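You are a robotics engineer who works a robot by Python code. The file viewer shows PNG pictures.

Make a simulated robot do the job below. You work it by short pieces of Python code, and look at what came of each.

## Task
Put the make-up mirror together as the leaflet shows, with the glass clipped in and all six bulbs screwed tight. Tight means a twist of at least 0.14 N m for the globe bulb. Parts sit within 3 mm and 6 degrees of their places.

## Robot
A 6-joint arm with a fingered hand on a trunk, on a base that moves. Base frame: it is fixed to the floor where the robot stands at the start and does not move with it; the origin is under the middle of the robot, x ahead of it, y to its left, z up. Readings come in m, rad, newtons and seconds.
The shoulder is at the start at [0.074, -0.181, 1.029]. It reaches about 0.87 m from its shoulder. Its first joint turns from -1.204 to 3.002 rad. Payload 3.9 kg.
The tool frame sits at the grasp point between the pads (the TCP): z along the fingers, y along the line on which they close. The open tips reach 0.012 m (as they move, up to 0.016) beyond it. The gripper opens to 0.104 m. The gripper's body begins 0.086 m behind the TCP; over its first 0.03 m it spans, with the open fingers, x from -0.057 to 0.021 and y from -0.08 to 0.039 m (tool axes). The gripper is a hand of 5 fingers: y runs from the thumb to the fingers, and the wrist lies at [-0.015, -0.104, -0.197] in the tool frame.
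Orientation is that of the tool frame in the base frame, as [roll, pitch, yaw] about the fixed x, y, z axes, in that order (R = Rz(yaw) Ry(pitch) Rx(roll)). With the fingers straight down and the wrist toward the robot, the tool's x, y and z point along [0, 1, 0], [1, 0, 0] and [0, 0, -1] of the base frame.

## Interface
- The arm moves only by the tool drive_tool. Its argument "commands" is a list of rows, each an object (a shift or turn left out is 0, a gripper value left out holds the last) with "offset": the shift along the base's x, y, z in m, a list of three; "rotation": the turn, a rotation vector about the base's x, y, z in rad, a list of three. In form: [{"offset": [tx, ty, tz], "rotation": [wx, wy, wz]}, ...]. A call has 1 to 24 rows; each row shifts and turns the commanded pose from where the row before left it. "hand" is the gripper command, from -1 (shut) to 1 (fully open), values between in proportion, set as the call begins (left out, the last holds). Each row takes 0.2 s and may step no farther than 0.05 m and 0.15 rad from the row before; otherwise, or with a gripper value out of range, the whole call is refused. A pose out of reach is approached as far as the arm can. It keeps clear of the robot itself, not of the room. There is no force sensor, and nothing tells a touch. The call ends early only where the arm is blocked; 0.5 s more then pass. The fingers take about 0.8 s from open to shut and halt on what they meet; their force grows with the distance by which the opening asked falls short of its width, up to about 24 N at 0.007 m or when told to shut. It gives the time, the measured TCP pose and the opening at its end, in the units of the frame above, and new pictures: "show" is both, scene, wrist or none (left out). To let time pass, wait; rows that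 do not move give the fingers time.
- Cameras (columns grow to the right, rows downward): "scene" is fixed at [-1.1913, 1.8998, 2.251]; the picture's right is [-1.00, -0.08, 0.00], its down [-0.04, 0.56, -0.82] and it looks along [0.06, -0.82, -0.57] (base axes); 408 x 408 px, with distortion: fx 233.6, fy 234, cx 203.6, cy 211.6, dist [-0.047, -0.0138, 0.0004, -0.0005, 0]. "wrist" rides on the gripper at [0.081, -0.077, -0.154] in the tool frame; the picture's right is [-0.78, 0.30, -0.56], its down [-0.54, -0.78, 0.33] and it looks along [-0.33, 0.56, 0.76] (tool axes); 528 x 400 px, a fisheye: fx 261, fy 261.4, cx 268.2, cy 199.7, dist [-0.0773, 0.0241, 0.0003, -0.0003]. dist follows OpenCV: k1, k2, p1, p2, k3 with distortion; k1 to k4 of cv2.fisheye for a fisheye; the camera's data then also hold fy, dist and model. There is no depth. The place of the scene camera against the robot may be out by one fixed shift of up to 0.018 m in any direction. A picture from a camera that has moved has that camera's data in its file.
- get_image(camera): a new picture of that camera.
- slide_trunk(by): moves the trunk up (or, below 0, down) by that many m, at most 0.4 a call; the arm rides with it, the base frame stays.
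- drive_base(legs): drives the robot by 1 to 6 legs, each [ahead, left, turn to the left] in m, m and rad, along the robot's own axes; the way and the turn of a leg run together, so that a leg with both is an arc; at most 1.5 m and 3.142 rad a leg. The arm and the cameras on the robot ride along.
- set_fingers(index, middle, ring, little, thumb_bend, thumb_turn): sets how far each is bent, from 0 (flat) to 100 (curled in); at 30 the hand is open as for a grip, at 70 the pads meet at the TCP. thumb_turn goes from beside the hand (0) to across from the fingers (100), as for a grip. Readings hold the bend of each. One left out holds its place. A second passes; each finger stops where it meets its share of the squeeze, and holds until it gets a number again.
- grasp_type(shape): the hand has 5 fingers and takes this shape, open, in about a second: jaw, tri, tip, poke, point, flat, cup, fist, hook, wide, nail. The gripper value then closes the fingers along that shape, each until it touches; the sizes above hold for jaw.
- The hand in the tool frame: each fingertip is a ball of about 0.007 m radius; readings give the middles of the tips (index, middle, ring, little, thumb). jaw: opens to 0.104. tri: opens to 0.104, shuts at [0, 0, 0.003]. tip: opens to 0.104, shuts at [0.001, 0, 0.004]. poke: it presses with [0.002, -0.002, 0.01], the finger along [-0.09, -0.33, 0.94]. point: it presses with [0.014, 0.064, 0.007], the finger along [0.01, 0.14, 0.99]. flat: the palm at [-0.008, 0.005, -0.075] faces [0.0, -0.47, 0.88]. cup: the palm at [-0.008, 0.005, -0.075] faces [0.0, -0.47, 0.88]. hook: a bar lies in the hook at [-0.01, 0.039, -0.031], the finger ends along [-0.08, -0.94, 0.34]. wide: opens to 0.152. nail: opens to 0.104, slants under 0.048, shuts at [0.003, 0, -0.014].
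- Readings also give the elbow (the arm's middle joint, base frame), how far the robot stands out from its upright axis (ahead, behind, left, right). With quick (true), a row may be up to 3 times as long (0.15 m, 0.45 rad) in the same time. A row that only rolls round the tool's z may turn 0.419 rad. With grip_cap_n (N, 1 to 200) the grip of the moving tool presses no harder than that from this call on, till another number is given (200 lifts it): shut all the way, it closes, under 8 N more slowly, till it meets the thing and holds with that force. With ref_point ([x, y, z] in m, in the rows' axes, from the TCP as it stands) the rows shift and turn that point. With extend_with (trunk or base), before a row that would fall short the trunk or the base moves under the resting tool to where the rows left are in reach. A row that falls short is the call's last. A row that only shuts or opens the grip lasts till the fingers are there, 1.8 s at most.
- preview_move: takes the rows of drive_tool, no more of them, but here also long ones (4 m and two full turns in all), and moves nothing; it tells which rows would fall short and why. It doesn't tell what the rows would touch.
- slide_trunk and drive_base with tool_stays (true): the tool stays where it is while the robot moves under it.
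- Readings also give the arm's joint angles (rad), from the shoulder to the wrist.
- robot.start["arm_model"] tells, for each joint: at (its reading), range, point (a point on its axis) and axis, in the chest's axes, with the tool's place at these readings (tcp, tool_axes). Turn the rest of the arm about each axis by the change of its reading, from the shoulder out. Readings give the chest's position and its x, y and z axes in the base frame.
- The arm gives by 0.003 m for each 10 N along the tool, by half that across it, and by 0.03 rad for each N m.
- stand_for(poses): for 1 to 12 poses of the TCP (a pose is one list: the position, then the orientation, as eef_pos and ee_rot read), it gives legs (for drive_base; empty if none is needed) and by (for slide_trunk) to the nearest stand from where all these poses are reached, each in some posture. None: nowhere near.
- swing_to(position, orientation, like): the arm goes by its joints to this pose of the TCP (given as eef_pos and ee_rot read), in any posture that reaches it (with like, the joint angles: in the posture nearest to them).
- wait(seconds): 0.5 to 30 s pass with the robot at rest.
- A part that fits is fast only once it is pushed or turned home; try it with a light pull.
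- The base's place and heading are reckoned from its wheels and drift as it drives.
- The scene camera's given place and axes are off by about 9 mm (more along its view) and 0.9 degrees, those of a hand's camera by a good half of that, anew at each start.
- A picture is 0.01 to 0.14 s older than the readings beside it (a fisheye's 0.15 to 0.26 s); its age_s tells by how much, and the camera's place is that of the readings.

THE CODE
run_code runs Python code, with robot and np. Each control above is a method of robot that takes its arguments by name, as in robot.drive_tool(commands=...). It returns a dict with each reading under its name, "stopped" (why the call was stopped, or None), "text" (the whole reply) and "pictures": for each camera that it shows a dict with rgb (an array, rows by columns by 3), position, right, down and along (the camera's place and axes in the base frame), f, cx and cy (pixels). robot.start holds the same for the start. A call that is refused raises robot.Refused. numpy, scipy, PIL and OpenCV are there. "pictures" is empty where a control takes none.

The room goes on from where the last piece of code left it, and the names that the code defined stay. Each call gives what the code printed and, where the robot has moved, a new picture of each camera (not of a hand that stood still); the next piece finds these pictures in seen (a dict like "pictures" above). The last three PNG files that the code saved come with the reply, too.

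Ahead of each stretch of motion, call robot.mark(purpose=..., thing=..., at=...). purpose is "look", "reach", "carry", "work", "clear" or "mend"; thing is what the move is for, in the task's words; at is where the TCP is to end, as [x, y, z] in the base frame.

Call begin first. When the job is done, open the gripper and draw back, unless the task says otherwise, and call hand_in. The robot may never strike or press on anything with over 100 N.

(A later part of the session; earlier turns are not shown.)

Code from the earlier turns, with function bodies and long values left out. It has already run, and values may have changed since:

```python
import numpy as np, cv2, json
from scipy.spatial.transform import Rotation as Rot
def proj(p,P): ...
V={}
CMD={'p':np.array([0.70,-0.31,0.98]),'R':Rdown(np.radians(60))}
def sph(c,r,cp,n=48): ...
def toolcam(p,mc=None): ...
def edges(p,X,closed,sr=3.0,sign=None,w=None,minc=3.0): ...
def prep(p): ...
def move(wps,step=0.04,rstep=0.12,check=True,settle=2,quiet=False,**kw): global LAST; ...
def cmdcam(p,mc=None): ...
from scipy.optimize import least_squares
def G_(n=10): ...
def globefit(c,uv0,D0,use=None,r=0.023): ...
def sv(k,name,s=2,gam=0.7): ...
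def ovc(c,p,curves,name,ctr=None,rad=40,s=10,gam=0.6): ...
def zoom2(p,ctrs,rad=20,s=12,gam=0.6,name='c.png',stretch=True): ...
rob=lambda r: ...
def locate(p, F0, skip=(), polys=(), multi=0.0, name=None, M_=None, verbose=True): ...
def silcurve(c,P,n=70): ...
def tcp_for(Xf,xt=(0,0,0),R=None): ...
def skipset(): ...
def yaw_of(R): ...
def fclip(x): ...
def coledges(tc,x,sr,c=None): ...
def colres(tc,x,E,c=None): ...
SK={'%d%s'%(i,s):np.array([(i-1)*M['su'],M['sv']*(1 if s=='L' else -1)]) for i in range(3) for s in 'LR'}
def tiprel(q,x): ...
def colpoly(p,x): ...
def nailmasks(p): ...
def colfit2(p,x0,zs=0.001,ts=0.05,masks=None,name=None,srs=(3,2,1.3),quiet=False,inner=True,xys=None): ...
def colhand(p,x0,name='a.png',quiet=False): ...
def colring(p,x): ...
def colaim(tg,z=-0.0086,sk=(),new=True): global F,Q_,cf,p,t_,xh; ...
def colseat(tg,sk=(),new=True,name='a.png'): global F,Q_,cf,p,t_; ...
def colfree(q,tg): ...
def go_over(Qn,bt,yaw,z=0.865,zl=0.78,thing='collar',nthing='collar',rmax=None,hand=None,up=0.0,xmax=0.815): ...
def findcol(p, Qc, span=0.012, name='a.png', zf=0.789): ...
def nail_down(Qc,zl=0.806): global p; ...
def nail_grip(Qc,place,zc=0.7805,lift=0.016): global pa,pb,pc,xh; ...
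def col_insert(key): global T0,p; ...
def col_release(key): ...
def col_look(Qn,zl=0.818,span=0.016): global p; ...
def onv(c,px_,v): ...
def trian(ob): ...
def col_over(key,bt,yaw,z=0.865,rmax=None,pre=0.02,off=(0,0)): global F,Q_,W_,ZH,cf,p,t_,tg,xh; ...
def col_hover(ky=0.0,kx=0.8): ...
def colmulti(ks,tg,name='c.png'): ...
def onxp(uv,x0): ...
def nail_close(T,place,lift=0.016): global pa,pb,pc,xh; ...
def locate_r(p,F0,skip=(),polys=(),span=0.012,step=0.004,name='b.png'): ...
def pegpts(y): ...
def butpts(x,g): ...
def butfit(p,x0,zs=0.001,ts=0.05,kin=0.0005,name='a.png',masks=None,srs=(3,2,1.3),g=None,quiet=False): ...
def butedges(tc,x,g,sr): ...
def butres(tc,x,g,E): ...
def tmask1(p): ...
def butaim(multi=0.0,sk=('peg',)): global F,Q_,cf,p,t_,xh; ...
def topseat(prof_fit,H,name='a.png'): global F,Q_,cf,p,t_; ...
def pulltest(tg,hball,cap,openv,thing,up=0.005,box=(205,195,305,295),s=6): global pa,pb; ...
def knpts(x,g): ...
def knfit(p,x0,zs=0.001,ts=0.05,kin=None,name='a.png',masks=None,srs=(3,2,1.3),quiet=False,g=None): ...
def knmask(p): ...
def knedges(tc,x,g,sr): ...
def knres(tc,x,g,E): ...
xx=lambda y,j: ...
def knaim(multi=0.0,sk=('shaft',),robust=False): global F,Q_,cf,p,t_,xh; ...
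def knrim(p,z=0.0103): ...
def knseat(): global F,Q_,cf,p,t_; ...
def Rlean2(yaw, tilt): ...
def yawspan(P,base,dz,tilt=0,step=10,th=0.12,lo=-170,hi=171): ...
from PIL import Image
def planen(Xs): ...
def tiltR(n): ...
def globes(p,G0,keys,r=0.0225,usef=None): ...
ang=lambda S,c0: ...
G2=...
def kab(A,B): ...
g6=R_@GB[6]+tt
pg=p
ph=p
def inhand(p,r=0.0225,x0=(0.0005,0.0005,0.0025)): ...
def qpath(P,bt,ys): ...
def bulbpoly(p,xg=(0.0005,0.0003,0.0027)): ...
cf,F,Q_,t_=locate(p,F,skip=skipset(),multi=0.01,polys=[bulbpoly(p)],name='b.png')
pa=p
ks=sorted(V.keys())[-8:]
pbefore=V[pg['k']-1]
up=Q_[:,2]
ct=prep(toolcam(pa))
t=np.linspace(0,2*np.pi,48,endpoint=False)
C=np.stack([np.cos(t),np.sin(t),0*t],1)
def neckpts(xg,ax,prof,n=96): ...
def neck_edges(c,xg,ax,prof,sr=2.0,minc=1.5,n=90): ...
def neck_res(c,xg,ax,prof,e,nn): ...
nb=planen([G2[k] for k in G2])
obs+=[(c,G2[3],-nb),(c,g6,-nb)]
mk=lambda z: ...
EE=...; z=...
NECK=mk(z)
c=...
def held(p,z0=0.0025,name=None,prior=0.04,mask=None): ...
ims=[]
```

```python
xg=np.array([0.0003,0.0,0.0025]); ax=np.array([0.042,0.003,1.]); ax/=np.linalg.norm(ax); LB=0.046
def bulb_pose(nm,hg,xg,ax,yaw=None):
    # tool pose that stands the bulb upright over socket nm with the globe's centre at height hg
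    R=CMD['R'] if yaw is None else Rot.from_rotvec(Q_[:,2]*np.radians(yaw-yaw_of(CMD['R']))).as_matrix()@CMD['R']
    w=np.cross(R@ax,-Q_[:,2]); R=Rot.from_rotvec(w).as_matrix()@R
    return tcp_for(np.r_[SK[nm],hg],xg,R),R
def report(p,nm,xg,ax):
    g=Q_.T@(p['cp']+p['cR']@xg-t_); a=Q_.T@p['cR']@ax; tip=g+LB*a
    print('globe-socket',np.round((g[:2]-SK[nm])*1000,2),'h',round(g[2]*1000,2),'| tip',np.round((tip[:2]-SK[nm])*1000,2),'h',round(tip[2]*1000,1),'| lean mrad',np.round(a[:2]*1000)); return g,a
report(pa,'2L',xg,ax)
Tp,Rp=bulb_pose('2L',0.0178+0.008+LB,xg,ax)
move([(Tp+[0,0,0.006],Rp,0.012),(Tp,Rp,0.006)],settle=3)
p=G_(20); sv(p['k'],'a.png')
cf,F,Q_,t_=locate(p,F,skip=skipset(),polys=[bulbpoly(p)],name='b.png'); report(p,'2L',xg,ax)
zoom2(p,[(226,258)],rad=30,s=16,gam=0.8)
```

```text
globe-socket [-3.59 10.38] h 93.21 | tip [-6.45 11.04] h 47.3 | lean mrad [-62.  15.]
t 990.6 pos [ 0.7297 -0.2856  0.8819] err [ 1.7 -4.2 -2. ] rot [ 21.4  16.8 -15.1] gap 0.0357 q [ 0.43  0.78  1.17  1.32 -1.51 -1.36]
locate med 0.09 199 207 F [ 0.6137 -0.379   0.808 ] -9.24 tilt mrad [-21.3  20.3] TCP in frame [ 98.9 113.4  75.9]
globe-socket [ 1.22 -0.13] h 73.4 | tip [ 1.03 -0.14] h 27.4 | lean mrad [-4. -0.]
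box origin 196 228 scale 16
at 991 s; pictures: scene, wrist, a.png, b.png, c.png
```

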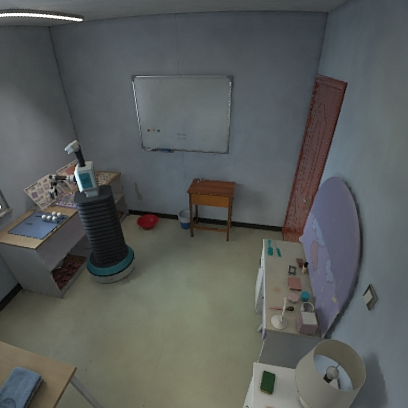

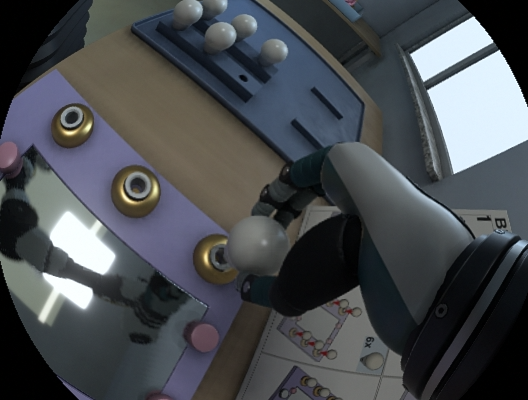

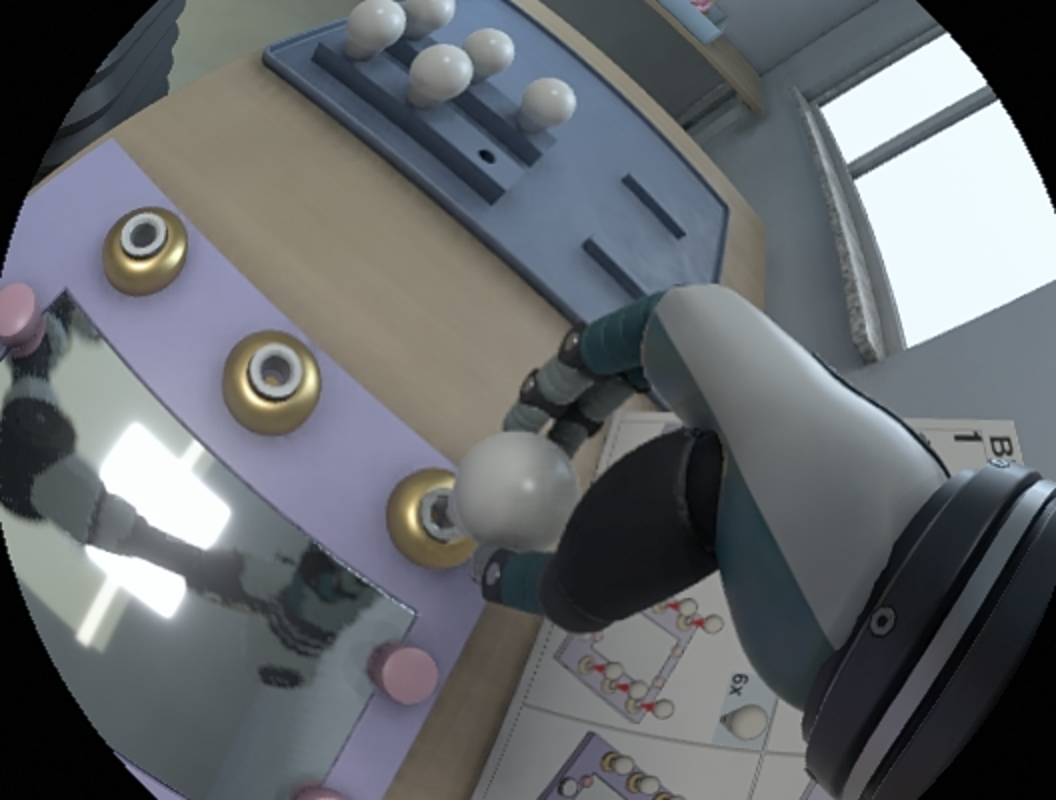

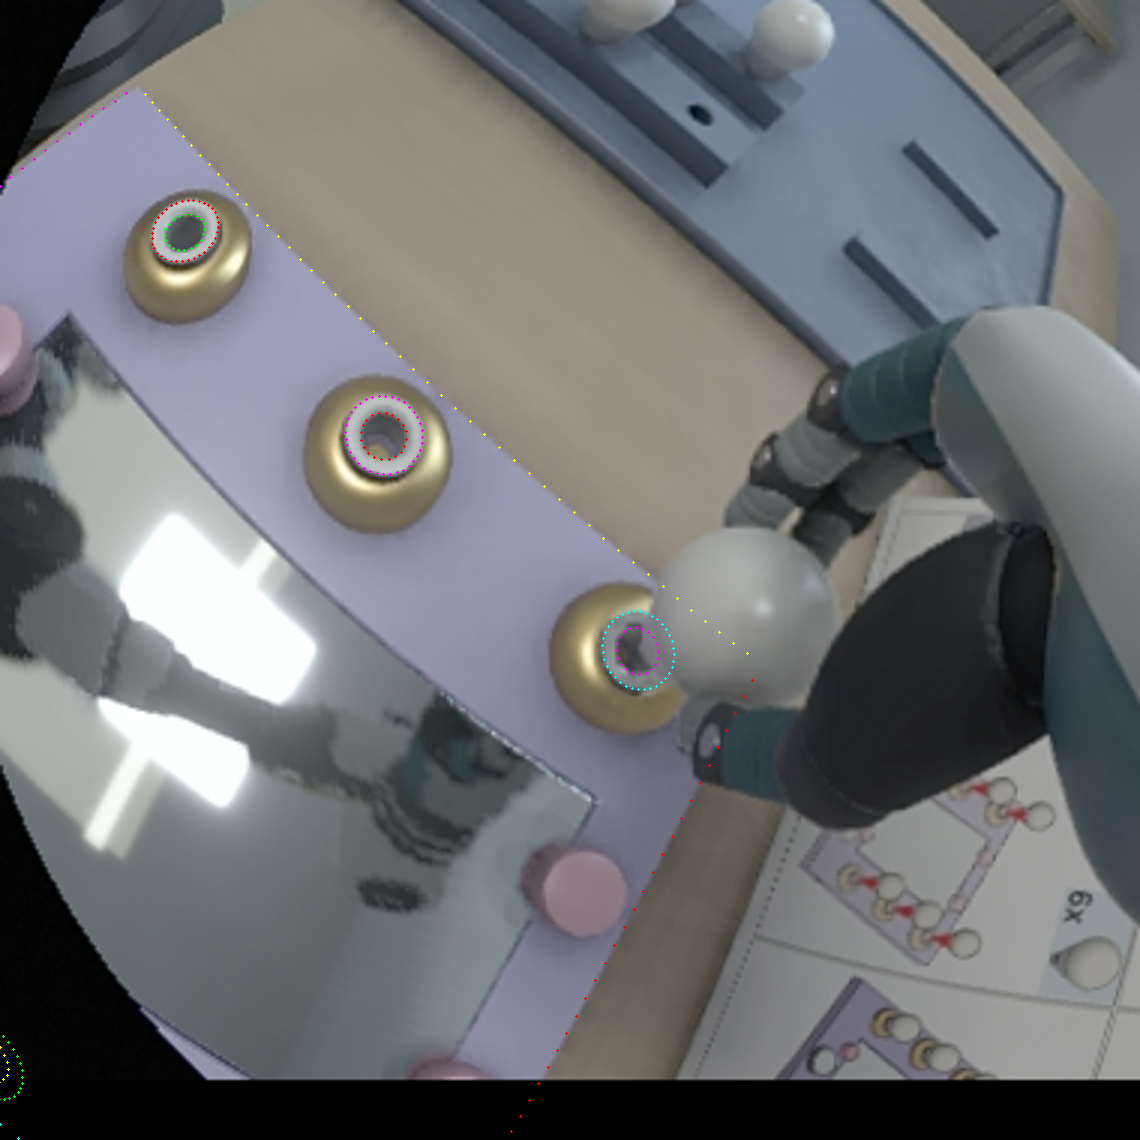

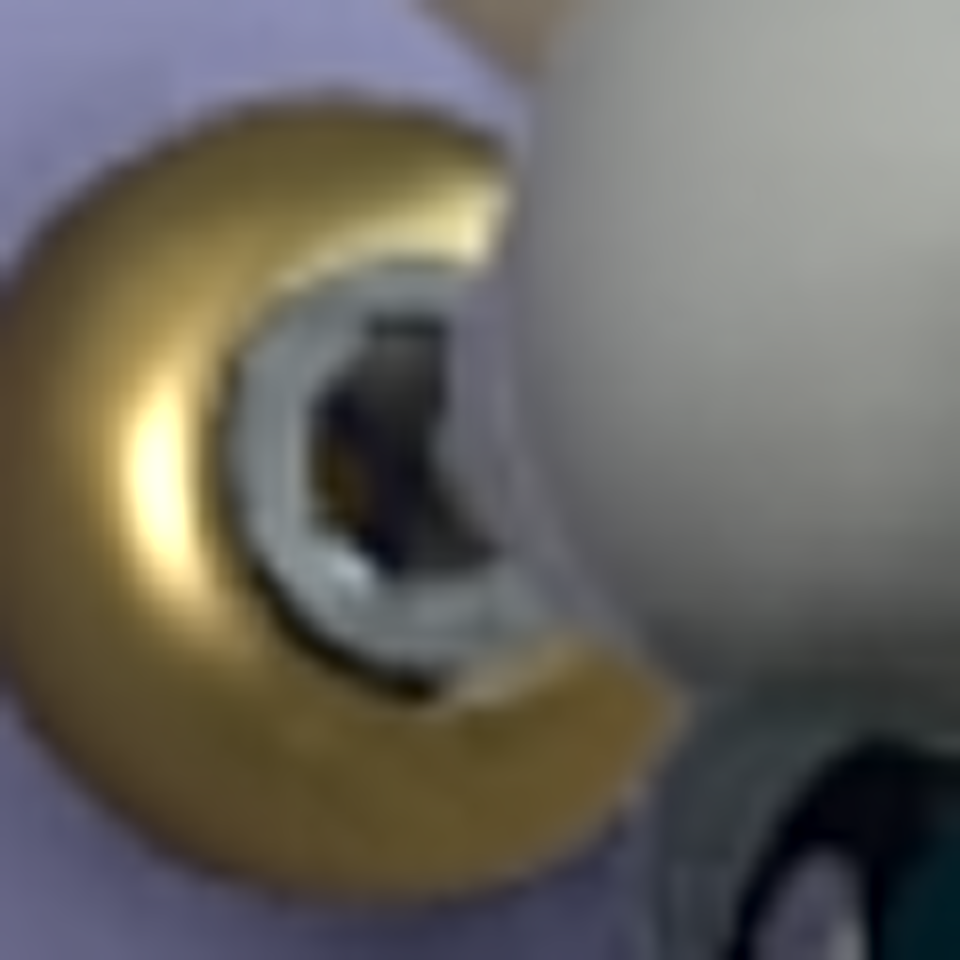

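```python
x2,a2=held(p,name='a.png')
ct=prep(toolcam(p)); t=np.linspace(0,2*np.pi,48,endpoint=False); C=np.stack([np.cos(t),np.sin(t),0*t],1)
ovc(ct,p,[sph(xg,0.0225,ct['position'],96),silcurve(ct,neckpts(xg,ax,NECK),140),xg+0.046*ax+0.0065*C],'c.png',ctr=(228,256),rad=20,s=22,gam=0.6); None
```

```text
globe in tool [ 1.37 -1.46  0.66] med 0.128 45
globe [ 0.51 -0.57  2.5 ] axis mrad [45. 11.] 28 med 0.16
at 991 s; pictures: a.png, c.png
```

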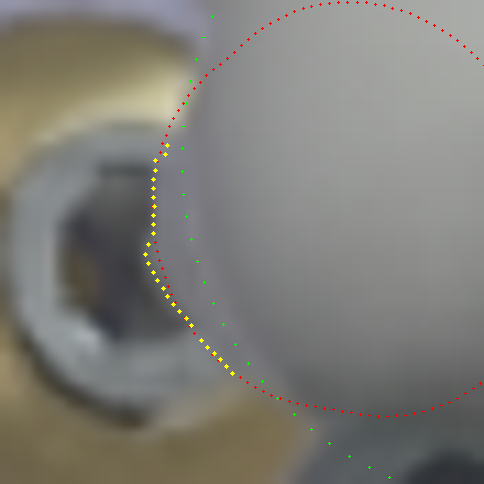

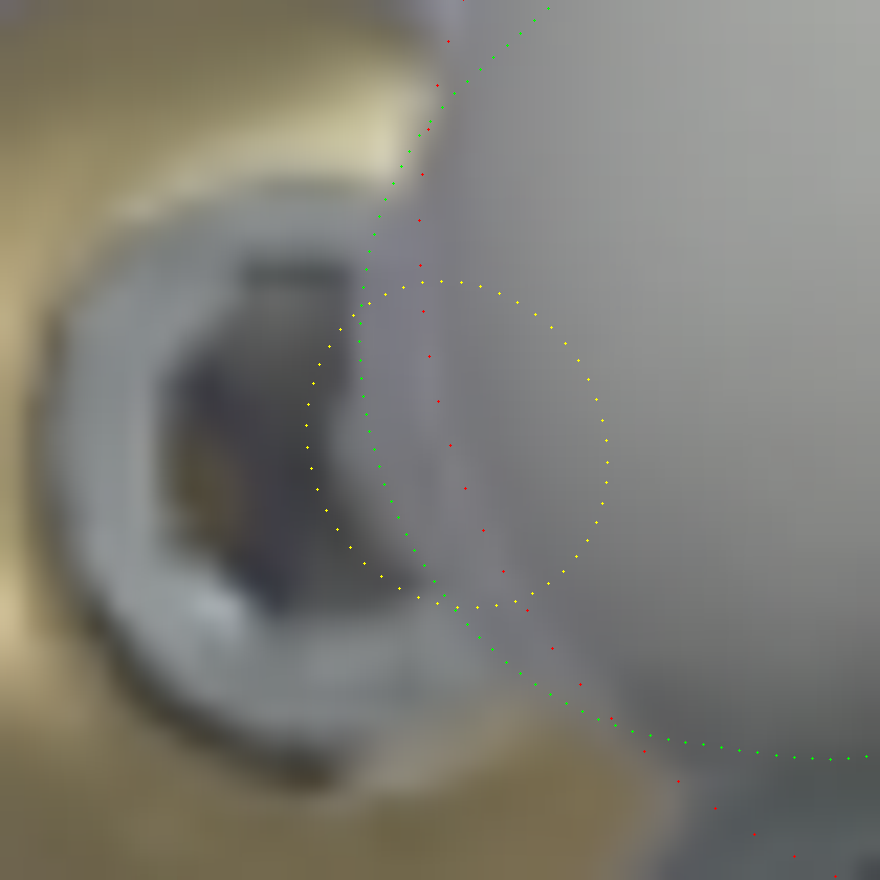

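```python
xg=np.array([0.0004,-0.0003,0.0025]); ax=np.array([0.043,0.007,1.]); ax/=np.linalg.norm(ax)
def look(nm,n=12,name=None,polys=None,hold=True):
    global p,cf,F,Q_,t_
    p=G_(n); cf,F,Q_,t_=locate(p,F,skip=skipset()+('s'+nm+'i',),polys=[bulbpoly(p)] if polys is None else polys,name=name)
    return report(p,nm,xg,ax)
T1,Rp=bulb_pose('2L',0.0178+0.003+LB,xg,ax); T2,Rp=bulb_pose('2L',0.061,xg,ax)
move([(T1,Rp,0.004),(T2,Rp,0.003)],settle=2)
look('2L'); x2,a2=held(p)
zoom2(p,[(240,255)],rad=45,s=10,gam=0.8)
```

```text
t 992.1 pos [ 0.7309 -0.2851  0.8692] err [ 3.8 -4.  -2.2] rot [ 18.6  15.2 -13.4] gap 0.0357 q [ 0.42  0.76  1.15  1.3  -1.49 -1.39]
locate med 0.09 172 182 F [ 0.6134 -0.3785  0.8086] -9.25 tilt mrad [-17.4  16.7] TCP in frame [ 97.8 113.6  62.9]
globe-socket [ 0.07 -0.24] h 60.36 | tip [ 0.27 -0.38] h 14.4 | lean mrad [ 4. -3.]
globe in tool [-0.93  2.54  7.16] med 0.204 48
globe [1.24 0.25 2.5 ] axis mrad [ -0. -40.] 30 med 0.11
box origin 195 210 scale 10
at 992 s; pictures: scene, wrist, c.png
```

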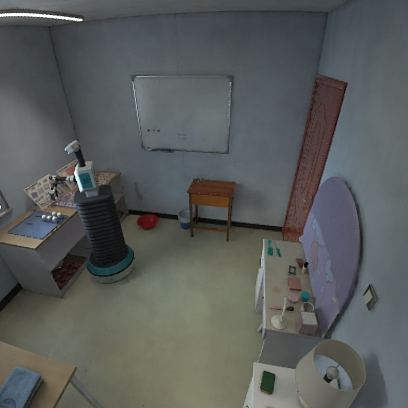

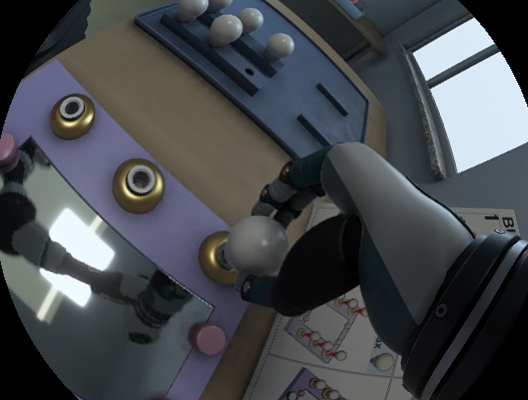

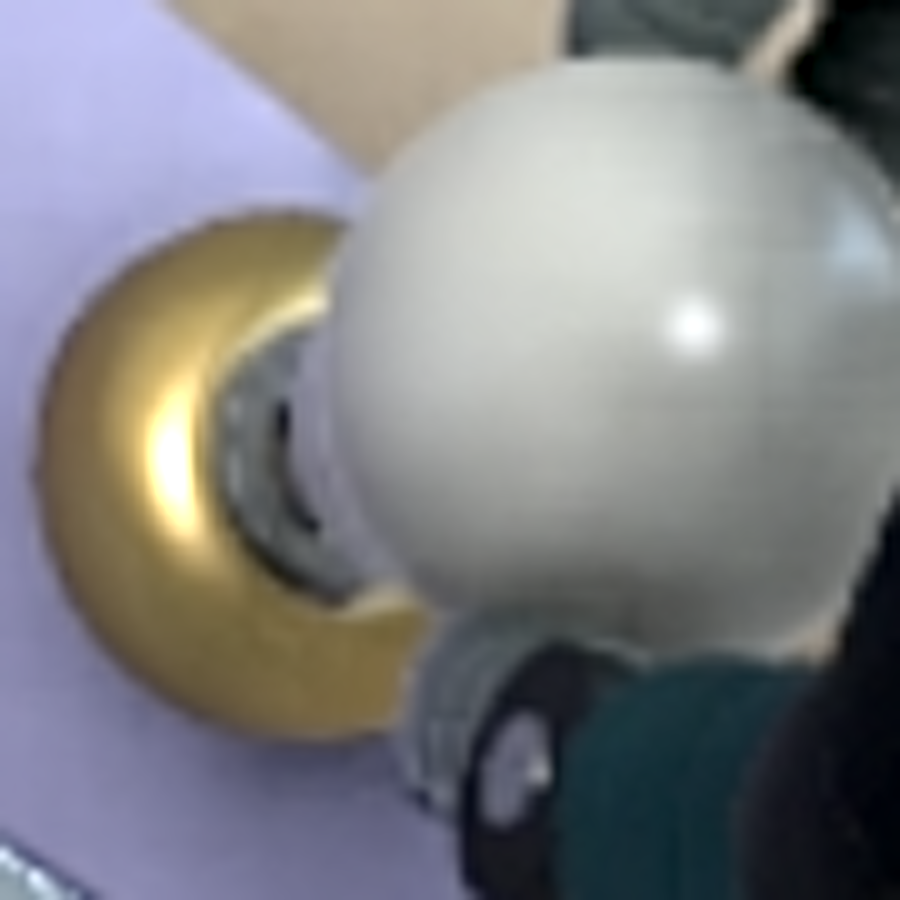

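```python
def rim(p,x0=(0.0004,-0.0003,0.0025)):
    ct=prep(toolcam(p)); S=sph(np.array(x0),0.0225,ct['position'],72); uv=proj(ct,S); c0=proj(ct,np.array(x0)[None])[0]
    i,e,n,st=edges(ct,S,True,3.0,minc=2); o=np.full(72,np.nan); o[i]=np.sum((e-uv[i])*n,1); s_=np.zeros(72); s_[i]=st
    a=ang(uv,c0); k=np.argsort(a); return a[k],o[k],s_[k]
pp=V[p['k']-1]
a,o1,s1=rim(pp); a,o2,s2=rim(p); a,o0,s0=rim(ph)
for i in range(0,72,2): print(int(a[i]),np.round([o0[i],o1[i],o2[i]],2),np.round([s0[i],s1[i],s2[i]]))
print(pp['tips'],p['tips'])
```

```text
-177 [1.5  0.75 1.75] [ 5.  5. 12.]
-167 [ 0.62 -0.12 -0.25] [ 6. 21. 19.]
-157 [0.62 0.   0.87] [ 4.  6. 12.]
-148 [0.62 0.87 0.12] [7. 6. 4.]
-138 [0.62 0.5  0.62] [14.  5.  8.]
-128 [0.75 0.25 0.25] [19.  6.  7.]
-118 [0.75 0.25 0.37] [18.  7.  7.]
-108 [0.62 0.25 0.25] [16.  8.  8.]
-98 [0.75 0.12 0.12] [28. 37. 38.]
-88 [ 0.87 -0.12 -0.12] [29. 28. 27.]
-78 [0.5  0.37 0.37] [28. 31. 29.]
-68 [ 0.87 -2.25 -2.37] [8. 3. 4.]
-58 [0.75 0.25 0.25] [14. 30. 27.]
-48 [0.87 0.   0.  ] [11. 20. 18.]
-38 [0.5 0.  0. ] [11. 20. 19.]
-28 [ 0.5  nan -1. ] [11.  0.  9.]
-18 [-1.75  0.5  -1.25] [8. 5. 7.]
-8 [-1.75  0.   -1.75] [6. 7. 7.]
1 [0.75 0.62 0.62] [22. 28. 29.]
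11 [-1.87 -1.87 -1.87] [18. 26. 25.]
20 [-2.87 -2.87 -2.87] [16. 25. 24.]
30 [-2.5  nan  nan] [16.  0.  0.]
40 [-1.37 -1.75 -1.75] [15. 21. 20.]
50 [1.25 0.62 0.62] [24. 24. 23.]
60 [-1.62  0.87  0.75] [10. 19. 17.]
71 [-0.25 -1.25 -1.62] [ 5. 11. 11.]
81 [  nan -2.37 -2.37] [0. 8. 8.]
91 [ 0.25 -2.75 -2.62] [4. 9. 9.]
101 [nan nan nan] [0. 0. 0.]
111 [ 2.75 -1.62 -0.75] [3. 6. 4.]
121 [-0.12   nan   nan] [2. 0. 0.]
132 [  nan -0.62 -0.87] [0. 7. 5.]
142 [ 0.62 -0.87  2.37] [3. 5. 5.]
152 [ 2.62 -0.75   nan] [4. 4. 0.]
162 [nan nan nan] [0. 0. 0.]
172 [nan nan nan] [0. 0. 0.]
[[ 0.0093  0.0236  0.0044]
 [-0.0093  0.0233  0.0027]
 [-0.0243 -0.0044 -0.0647]
 [-0.0369 -0.0058 -0.07  ]
 [-0.0003 -0.0282  0.0032]] [[ 0.0093  0.0236  0.0044]
 [-0.0093  0.0233  0.0027]
 [-0.0243 -0.0044 -0.0647]
 [-0.0369 -0.0058 -0.07  ]
 [-0.0003 -0.0282  0.0032]]
at 992 s; pictures: none, as the robot has not moved
```

```python
def rimd(p,q):
    a,o1,s1=rim(q); a,o2,s2=rim(p); m=(s1>15)&(s2>15)&np.isfinite(o1+o2)&(a>-170)&(a<-30)
    print('rim change px',[(int(x),round(float(y),2)) for x,y in zip(a[m],(o2-o1)[m])])
pp=p
T2,Rp=bulb_pose('2L',0.0564,xg,ax); print(np.round((T2-CMD['p'])*1000,1))
move([(T2,CMD['R'],0.002)],settle=2)
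look('2L'); rimd(p,pp); print(p['tips'][[0,1,4]])
zoom2(p,[(240,255)],rad=45,s=10,gam=0.8)
```

```text
[ 0.1  0.2 -4. ]
t 993.0 pos [ 0.7299 -0.2855  0.8644] err [ 2.7 -4.6 -3.1] rot [ 20.7  16.1 -15.3] gap 0.0357 q [ 0.42  0.76  1.14  1.3  -1.49 -1.4 ]
locate med 0.09 167 177 F [ 0.6132 -0.3791  0.8076] -9.22 tilt mrad [-16.6  18. ] TCP in frame [ 97.9 114.3  59.9]
globe-socket [0.2  0.51] h 57.34 | tip [0.44 0.44] h 11.3 | lean mrad [ 5. -2.]
rim change px [(-167, -0.12), (-103, 0.0), (-98, 0.0), (-93, 0.0), (-88, 0.0), (-83, 0.0), (-78, 0.0), (-73, 0.0), (-58, 0.12), (-53, 0.12), (-48, 0.25), (-43, 0.12), (-38, 0.25)]
[[ 0.0094  0.0246  0.0038]
 [-0.0086  0.024   0.0043]
 [-0.0003 -0.0282  0.0032]]
box origin 195 210 scale 10
at 993 s; pictures: scene, wrist, c.png
```

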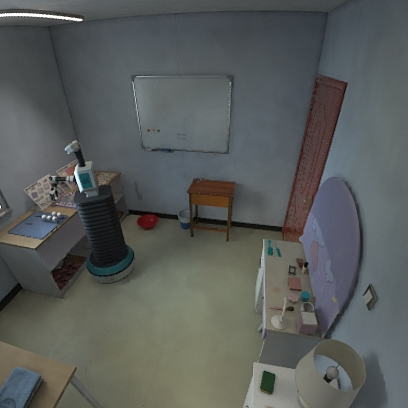

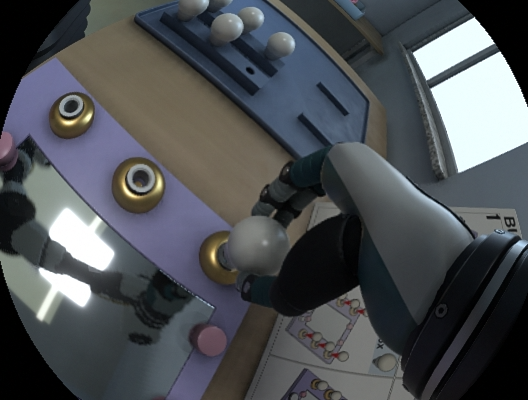

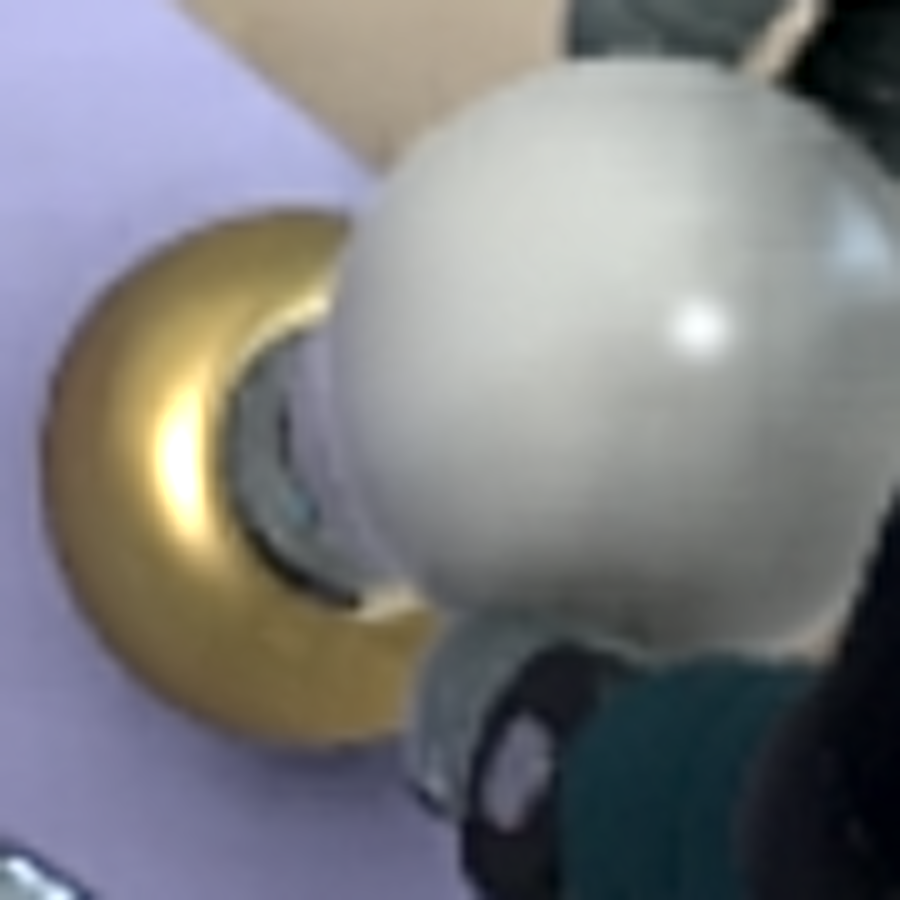

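```python
pp=p
move([(CMD['p']-0.002*Q_[:,2],None,0.002)],settle=2)
look('2L'); rimd(p,pp); print(p['tips'][[0,1,4]])
zoom2(p,[(240,255)],rad=45,s=10,gam=0.8)
```

```text
t 993.7 pos [ 0.7299 -0.2857  0.864 ] err [ 2.7 -4.8 -1.5] rot [ 19.6  14.2 -14.3] gap 0.0363 q [ 0.43  0.75  1.13  1.3  -1.49 -1.4 ]
locate med 0.08 169 177 F [ 0.6127 -0.3792  0.8064] -9.23 tilt mrad [-16.5  18.3] TCP in frame [ 98.4 114.4  59. ]
globe-socket [0.65 0.6 ] h 56.53 | tip [0.88 0.55] h 10.5 | lean mrad [ 5. -1.]
rim change px [(-167, 0.12), (-103, 0.12), (-98, 0.12), (-93, 0.62), (-88, 0.75), (-83, 0.25), (-78, 0.12), (-73, 0.75), (-63, 0.25), (-58, 0.37), (-53, 0.5), (-48, 0.62), (-43, 0.62), (-38, 0.5)]
[[ 0.0094  0.0246  0.0038]
 [-0.0086  0.024   0.0043]
 [-0.0007 -0.0274  0.0031]]
box origin 195 210 scale 10
at 994 s; pictures: scene, wrist, c.png
```

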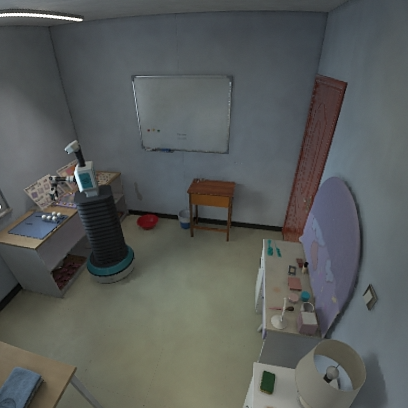

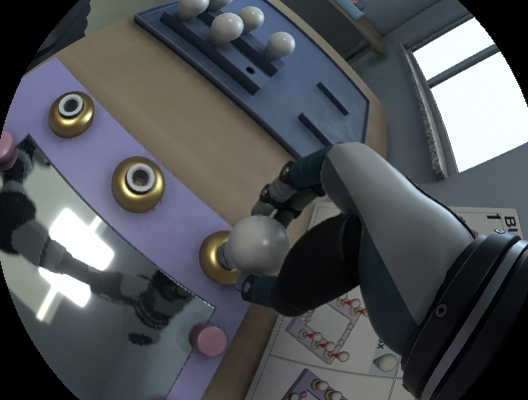

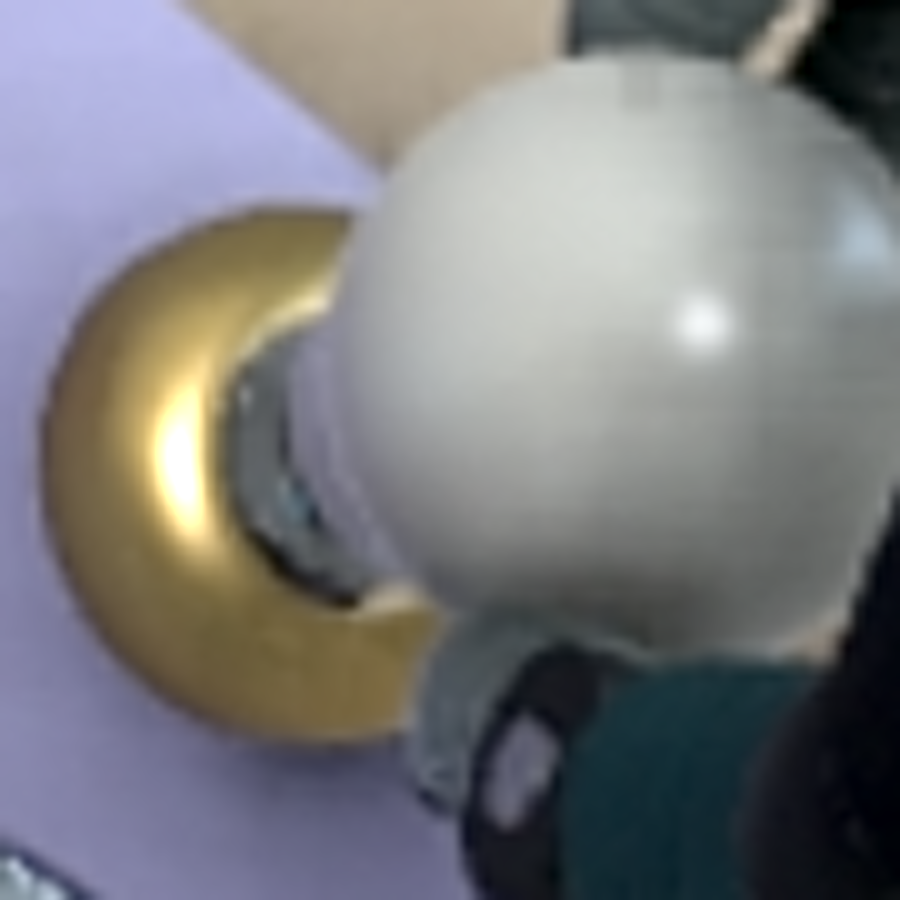

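```python
robot.mark(purpose='work',thing='bulb',at=list(np.round(CMD['p'],3)))
def turn(dyaw,dz,corr=(0,0),settle=2,rstep=0.145,**kw):
    up=Q_[:,2]; R0=CMD['R'].copy(); Pa=CMD['p']+R0@xg; n=int(np.ceil(abs(dyaw)/45)); w=[]
    for s in np.arange(1,n+1)/n:
        R=Rot.from_rotvec(up*np.radians(dyaw*s)).as_matrix()@R0; w.append((Pa+s*(dz*up+Q_@np.r_[corr,0])-R@xg,R))
    return move(w,rstep=rstep,settle=settle,**kw)
LOG=[]
def log(tag):
    LOG.append(dict(tag=tag,k=p['k'],yaw=yaw_of(CMD['R']),Q=Q_.copy(),t=t_.copy(),cp=CMD['p'].copy(),cR=CMD['R'].copy(),F=F.copy()))
    print(tag,'yaw',round(yaw_of(CMD['R']),1),'socket in cmd',np.round(Q_@np.r_[SK[NM],0.055]+t_,4))
NM='2L'; log('start'); pp=p; p_ins=p
turn(-60,-0.0003,corr=(-0.0004,-0.0004))
look('2L',name='b.png'); log('s1'); rimd(p,pp); print(p['tips'][[0,1,4]])
zoom2(p,[(240,255)],rad=45,s=10,gam=0.8)
```

```text
start yaw 88.0 socket in cmd [ 0.7263 -0.2818  0.8614]
t 995.8 pos [ 0.729  -0.2875  0.8657] err [ 2.1 -5.8  0.5] rot [ 24.3 -12.6 -12.4] gap 0.0356 q [-0.01  0.77  1.64  0.71 -0.94  0.01]
locate med 0.08 102 113 F [ 0.6112 -0.3777  0.8056] -9.63 tilt mrad [ 4.1 15.9] TCP in frame [ 97.9 113.1  59.6]
globe-socket [ 0.   -0.37] h 57.03 | tip [ 1.03 -0.54] h 11.0 | lean mrad [22. -4.]
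s1 yaw 28.0 socket in cmd [ 0.7266 -0.2813  0.8606]
rim change px [(-153, -0.25), (-103, 0.12), (-98, 0.75), (-93, 0.37), (-88, 0.25), (-83, 0.87), (-78, 0.5), (-73, 0.25), (-58, 0.5), (-53, 0.75), (-48, 0.5), (-43, 0.62), (-38, 0.62)]
[[ 0.0094  0.0246  0.0038]
 [-0.0103  0.0243  0.0038]
 [-0.0007 -0.0274  0.0031]]
box origin 195 210 scale 10
at 996 s; pictures: scene, wrist, b.png, c.png
```

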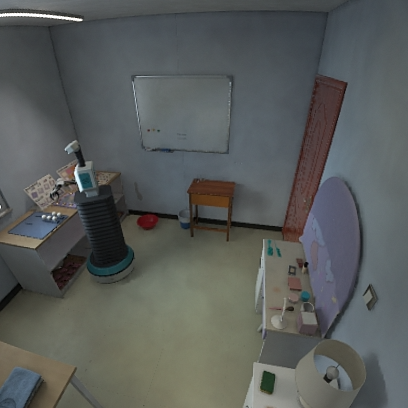

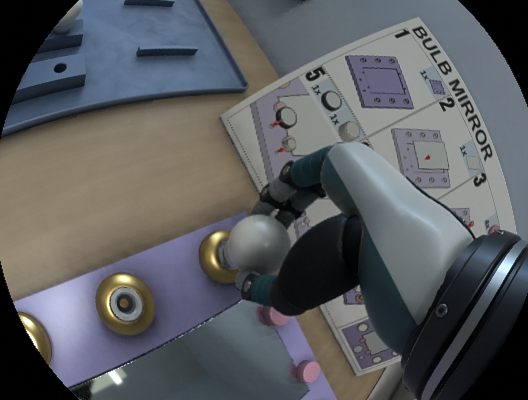

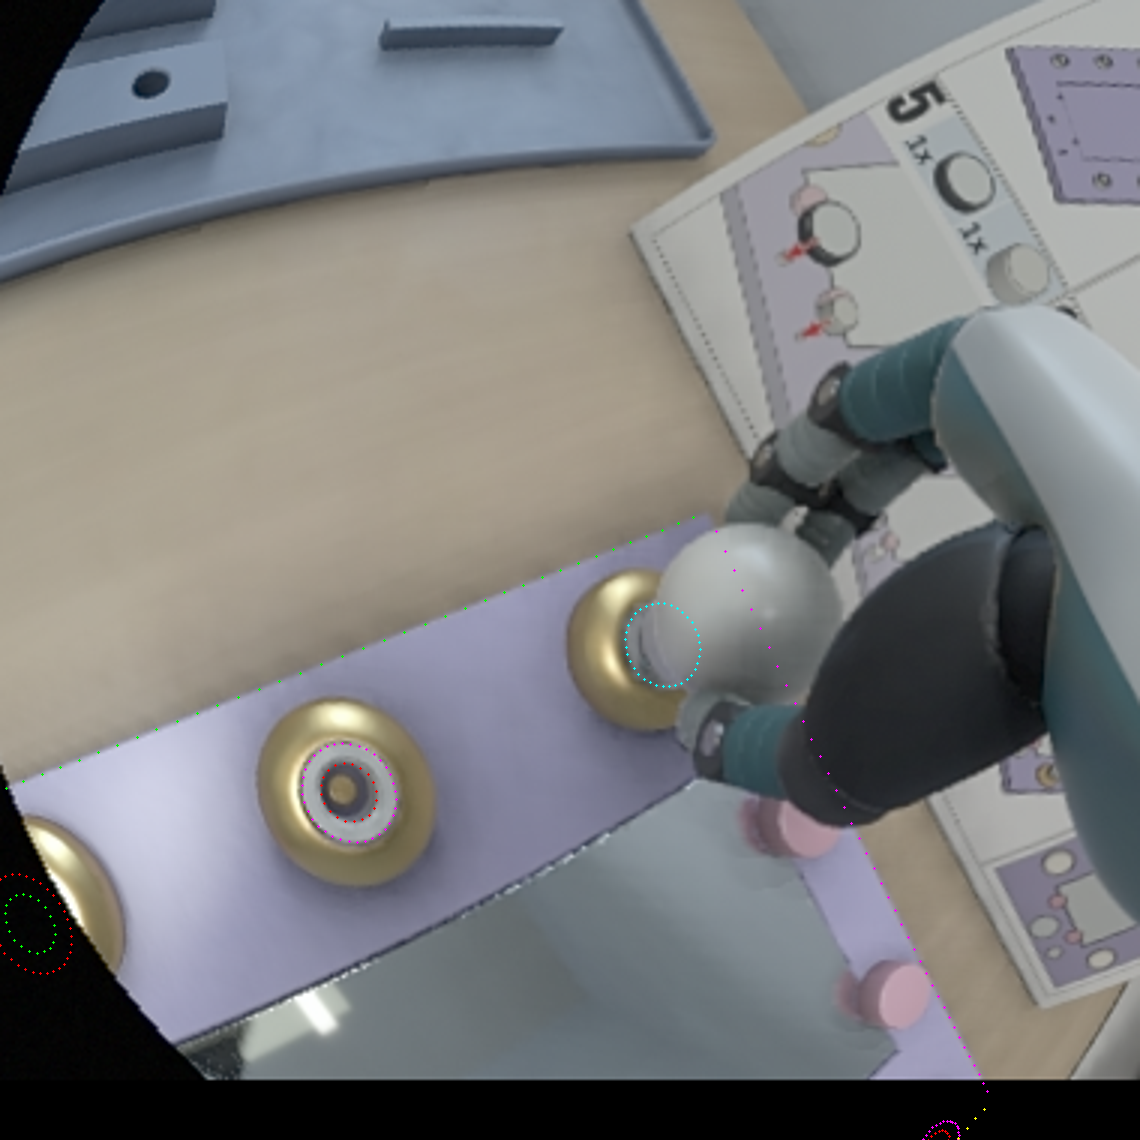

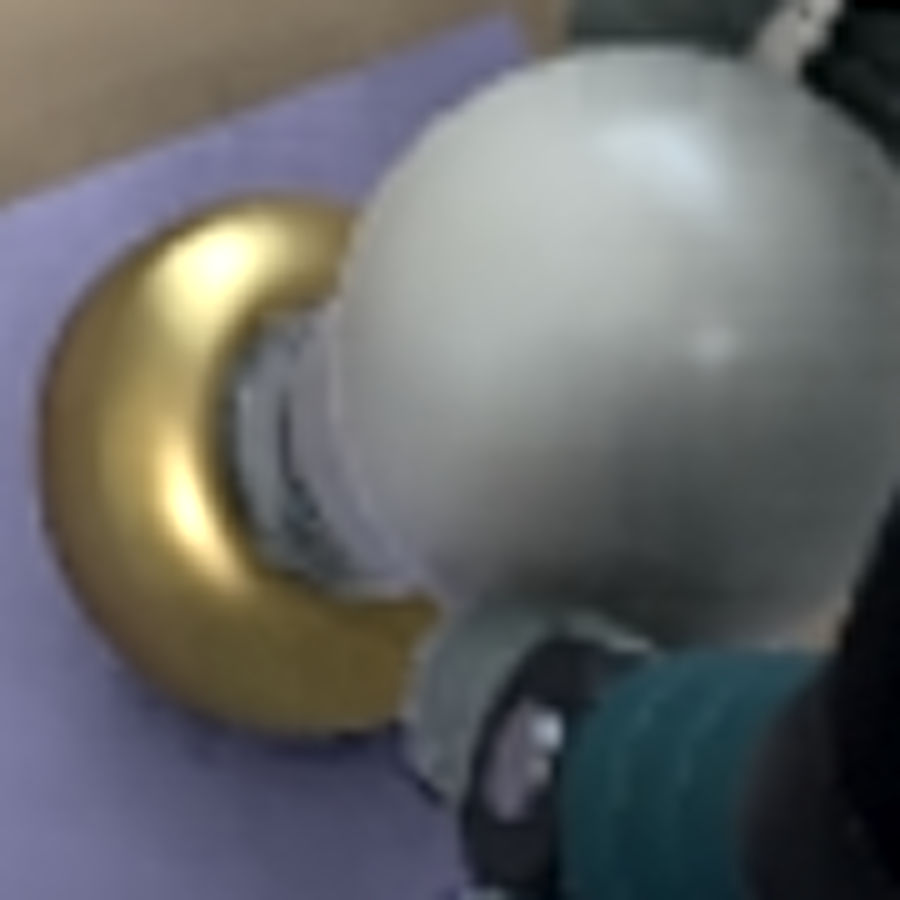

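```python
pp=p
turn(-60,-0.0005)
look('2L',name='b.png'); log('s1'); rimd(p,pp); print(p['tips'][[0,1,4]])
zoom2(p,[(240,255)],rad=45,s=10,gam=0.8)
```

```text
t 997.9 pos [ 0.7281 -0.2875  0.863 ] err [ 1.5 -5.5 -1.7] rot [ -1.7 -21.8 -11.2] gap 0.035 q [ 0.18  0.41  1.53 -0.2  -1.37  0.99]
locate med 0.18 165 203 F [ 0.6106 -0.3758  0.8062] -9.89 tilt mrad [26.3 -3.2] TCP in frame [ 96.6 112.2  58.5]
globe-socket [-0.98 -0.91] h 55.96 | tip [ 0.54 -2.57] h 10.0 | lean mrad [ 33. -36.]
s1 yaw -32.0 socket in cmd [ 0.7276 -0.2809  0.8612]
rim change px [(-162, 0.5), (-153, 0.25), (-138, 0.62), (-133, 0.62), (-128, 0.37), (-123, 0.5), (-118, 0.5), (-113, 0.62), (-108, 0.75), (-103, 0.62), (-98, 0.12), (-93, 0.12), (-88, 0.12), (-83, 0.0), (-78, 0.12), (-73, -0.12), (-58, -0.12), (-53, -0.25), (-48, -0.12), (-43, 0.12), (-38, -0.25)]
[[ 0.0094  0.0246  0.0038]
 [-0.0086  0.0238  0.0042]
 [-0.0007 -0.0274  0.0031]]
box origin 195 210 scale 10
at 998 s; pictures: scene, wrist, b.png, c.png
```

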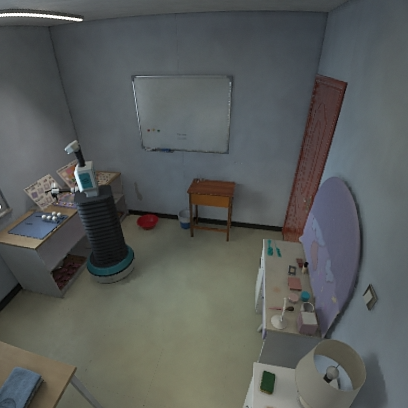

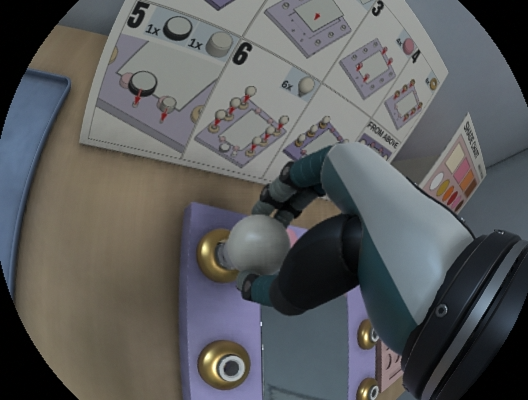

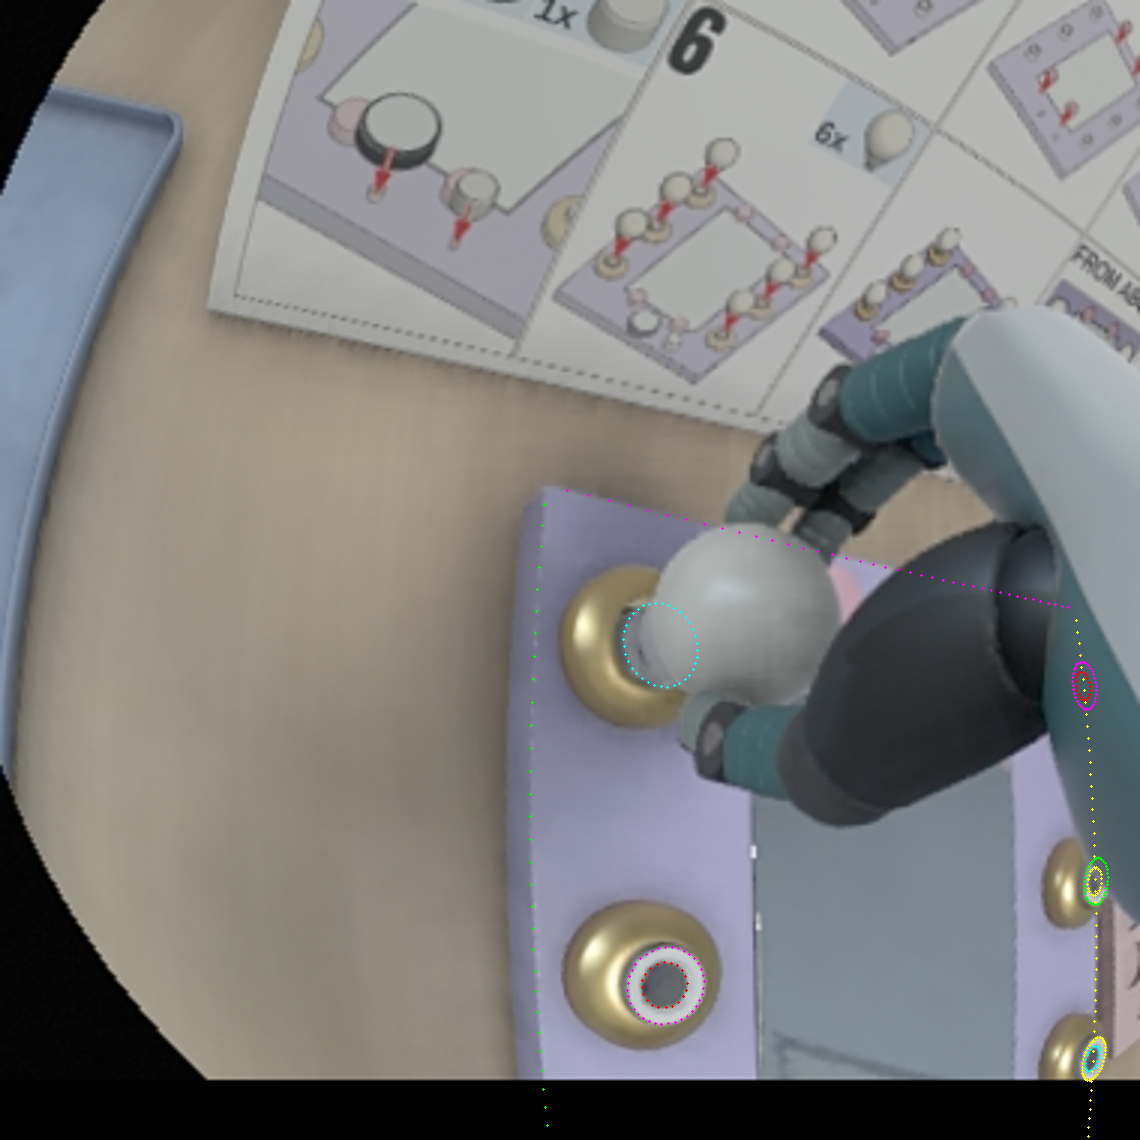

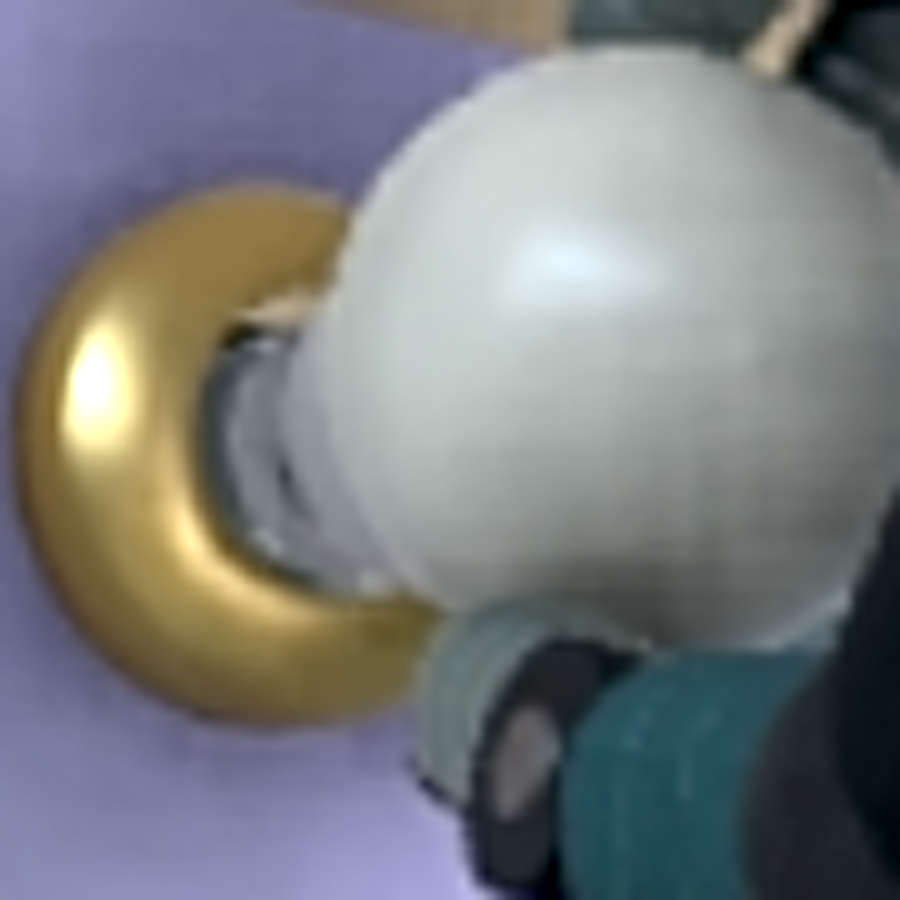

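```python
UP=np.array([-0.003,-0.005,1.]); UP/=np.linalg.norm(UP)
def turn(dyaw,dz,corr=(0,0),lean=(0,0),settle=2,rstep=0.145,**kw):
    R0=CMD['R'].copy(); Pa=CMD['p']+R0@xg; n=int(np.ceil(abs(dyaw)/45)); w=[]
    # lean (frame axes) of the bulb's downward axis is taken out first, in the hand's own axes
    l=Q_@np.r_[lean,0]; wl=np.cross(l-Q_[:,2],-Q_[:,2])
    for s in np.arange(1,n+1)/n:
        R=Rot.from_rotvec(UP*np.radians(dyaw*s)).as_matrix()@Rot.from_rotvec(wl*s).as_matrix()@R0; w.append((Pa+s*(dz*UP+Q_@np.r_[corr,0])-R@xg,R))
    return move(w,rstep=rstep,settle=settle,**kw)
pp=p
turn(-58,-0.0005,corr=(0.0005,0.0005),lean=(0.028,-0.030))
look('2L',name='b.png'); log('s1'); rimd(p,pp); print(p['tips'][[0,1,4]])
zoom2(p,[(240,255)],rad=45,s=10,gam=0.8)
```

```text
t 1000.3 pos [ 0.7283 -0.2875  0.8625] err [ 1.5 -5.9 -1.7] rot [-24.5 -11.6 -20.9] gap 0.035 q [ 0.55  0.29  1.03 -0.37 -1.8   1.78]
locate med 0.12 218 247 F [ 0.6135 -0.3761  0.8062] -8.89 tilt mrad [ 15.7 -27.1] TCP in frame [ 96.3 112.3  57.9]
globe-socket [-0.98 -0.79] h 55.42 | tip [-1.05 -1.04] h 9.4 | lean mrad [-1. -5.]
s1 yaw -90.0 socket in cmd [ 0.7282 -0.2806  0.8612]
rim change px [(-162, 0.0), (-157, 0.0), (-153, 0.0), (-148, -0.12), (-143, -0.37), (-138, -0.5), (-133, -0.5), (-123, 1.25), (-98, -1.0), (-93, -1.0), (-83, -1.0), (-78, -0.75), (-58, -0.75)]
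[[ 0.0094  0.0246  0.0038]
 [-0.0085  0.0228  0.0036]
 [ 0.0003 -0.0275  0.0031]]
box origin 195 210 scale 10
at 1000 s; pictures: scene, wrist, b.png, c.png
```

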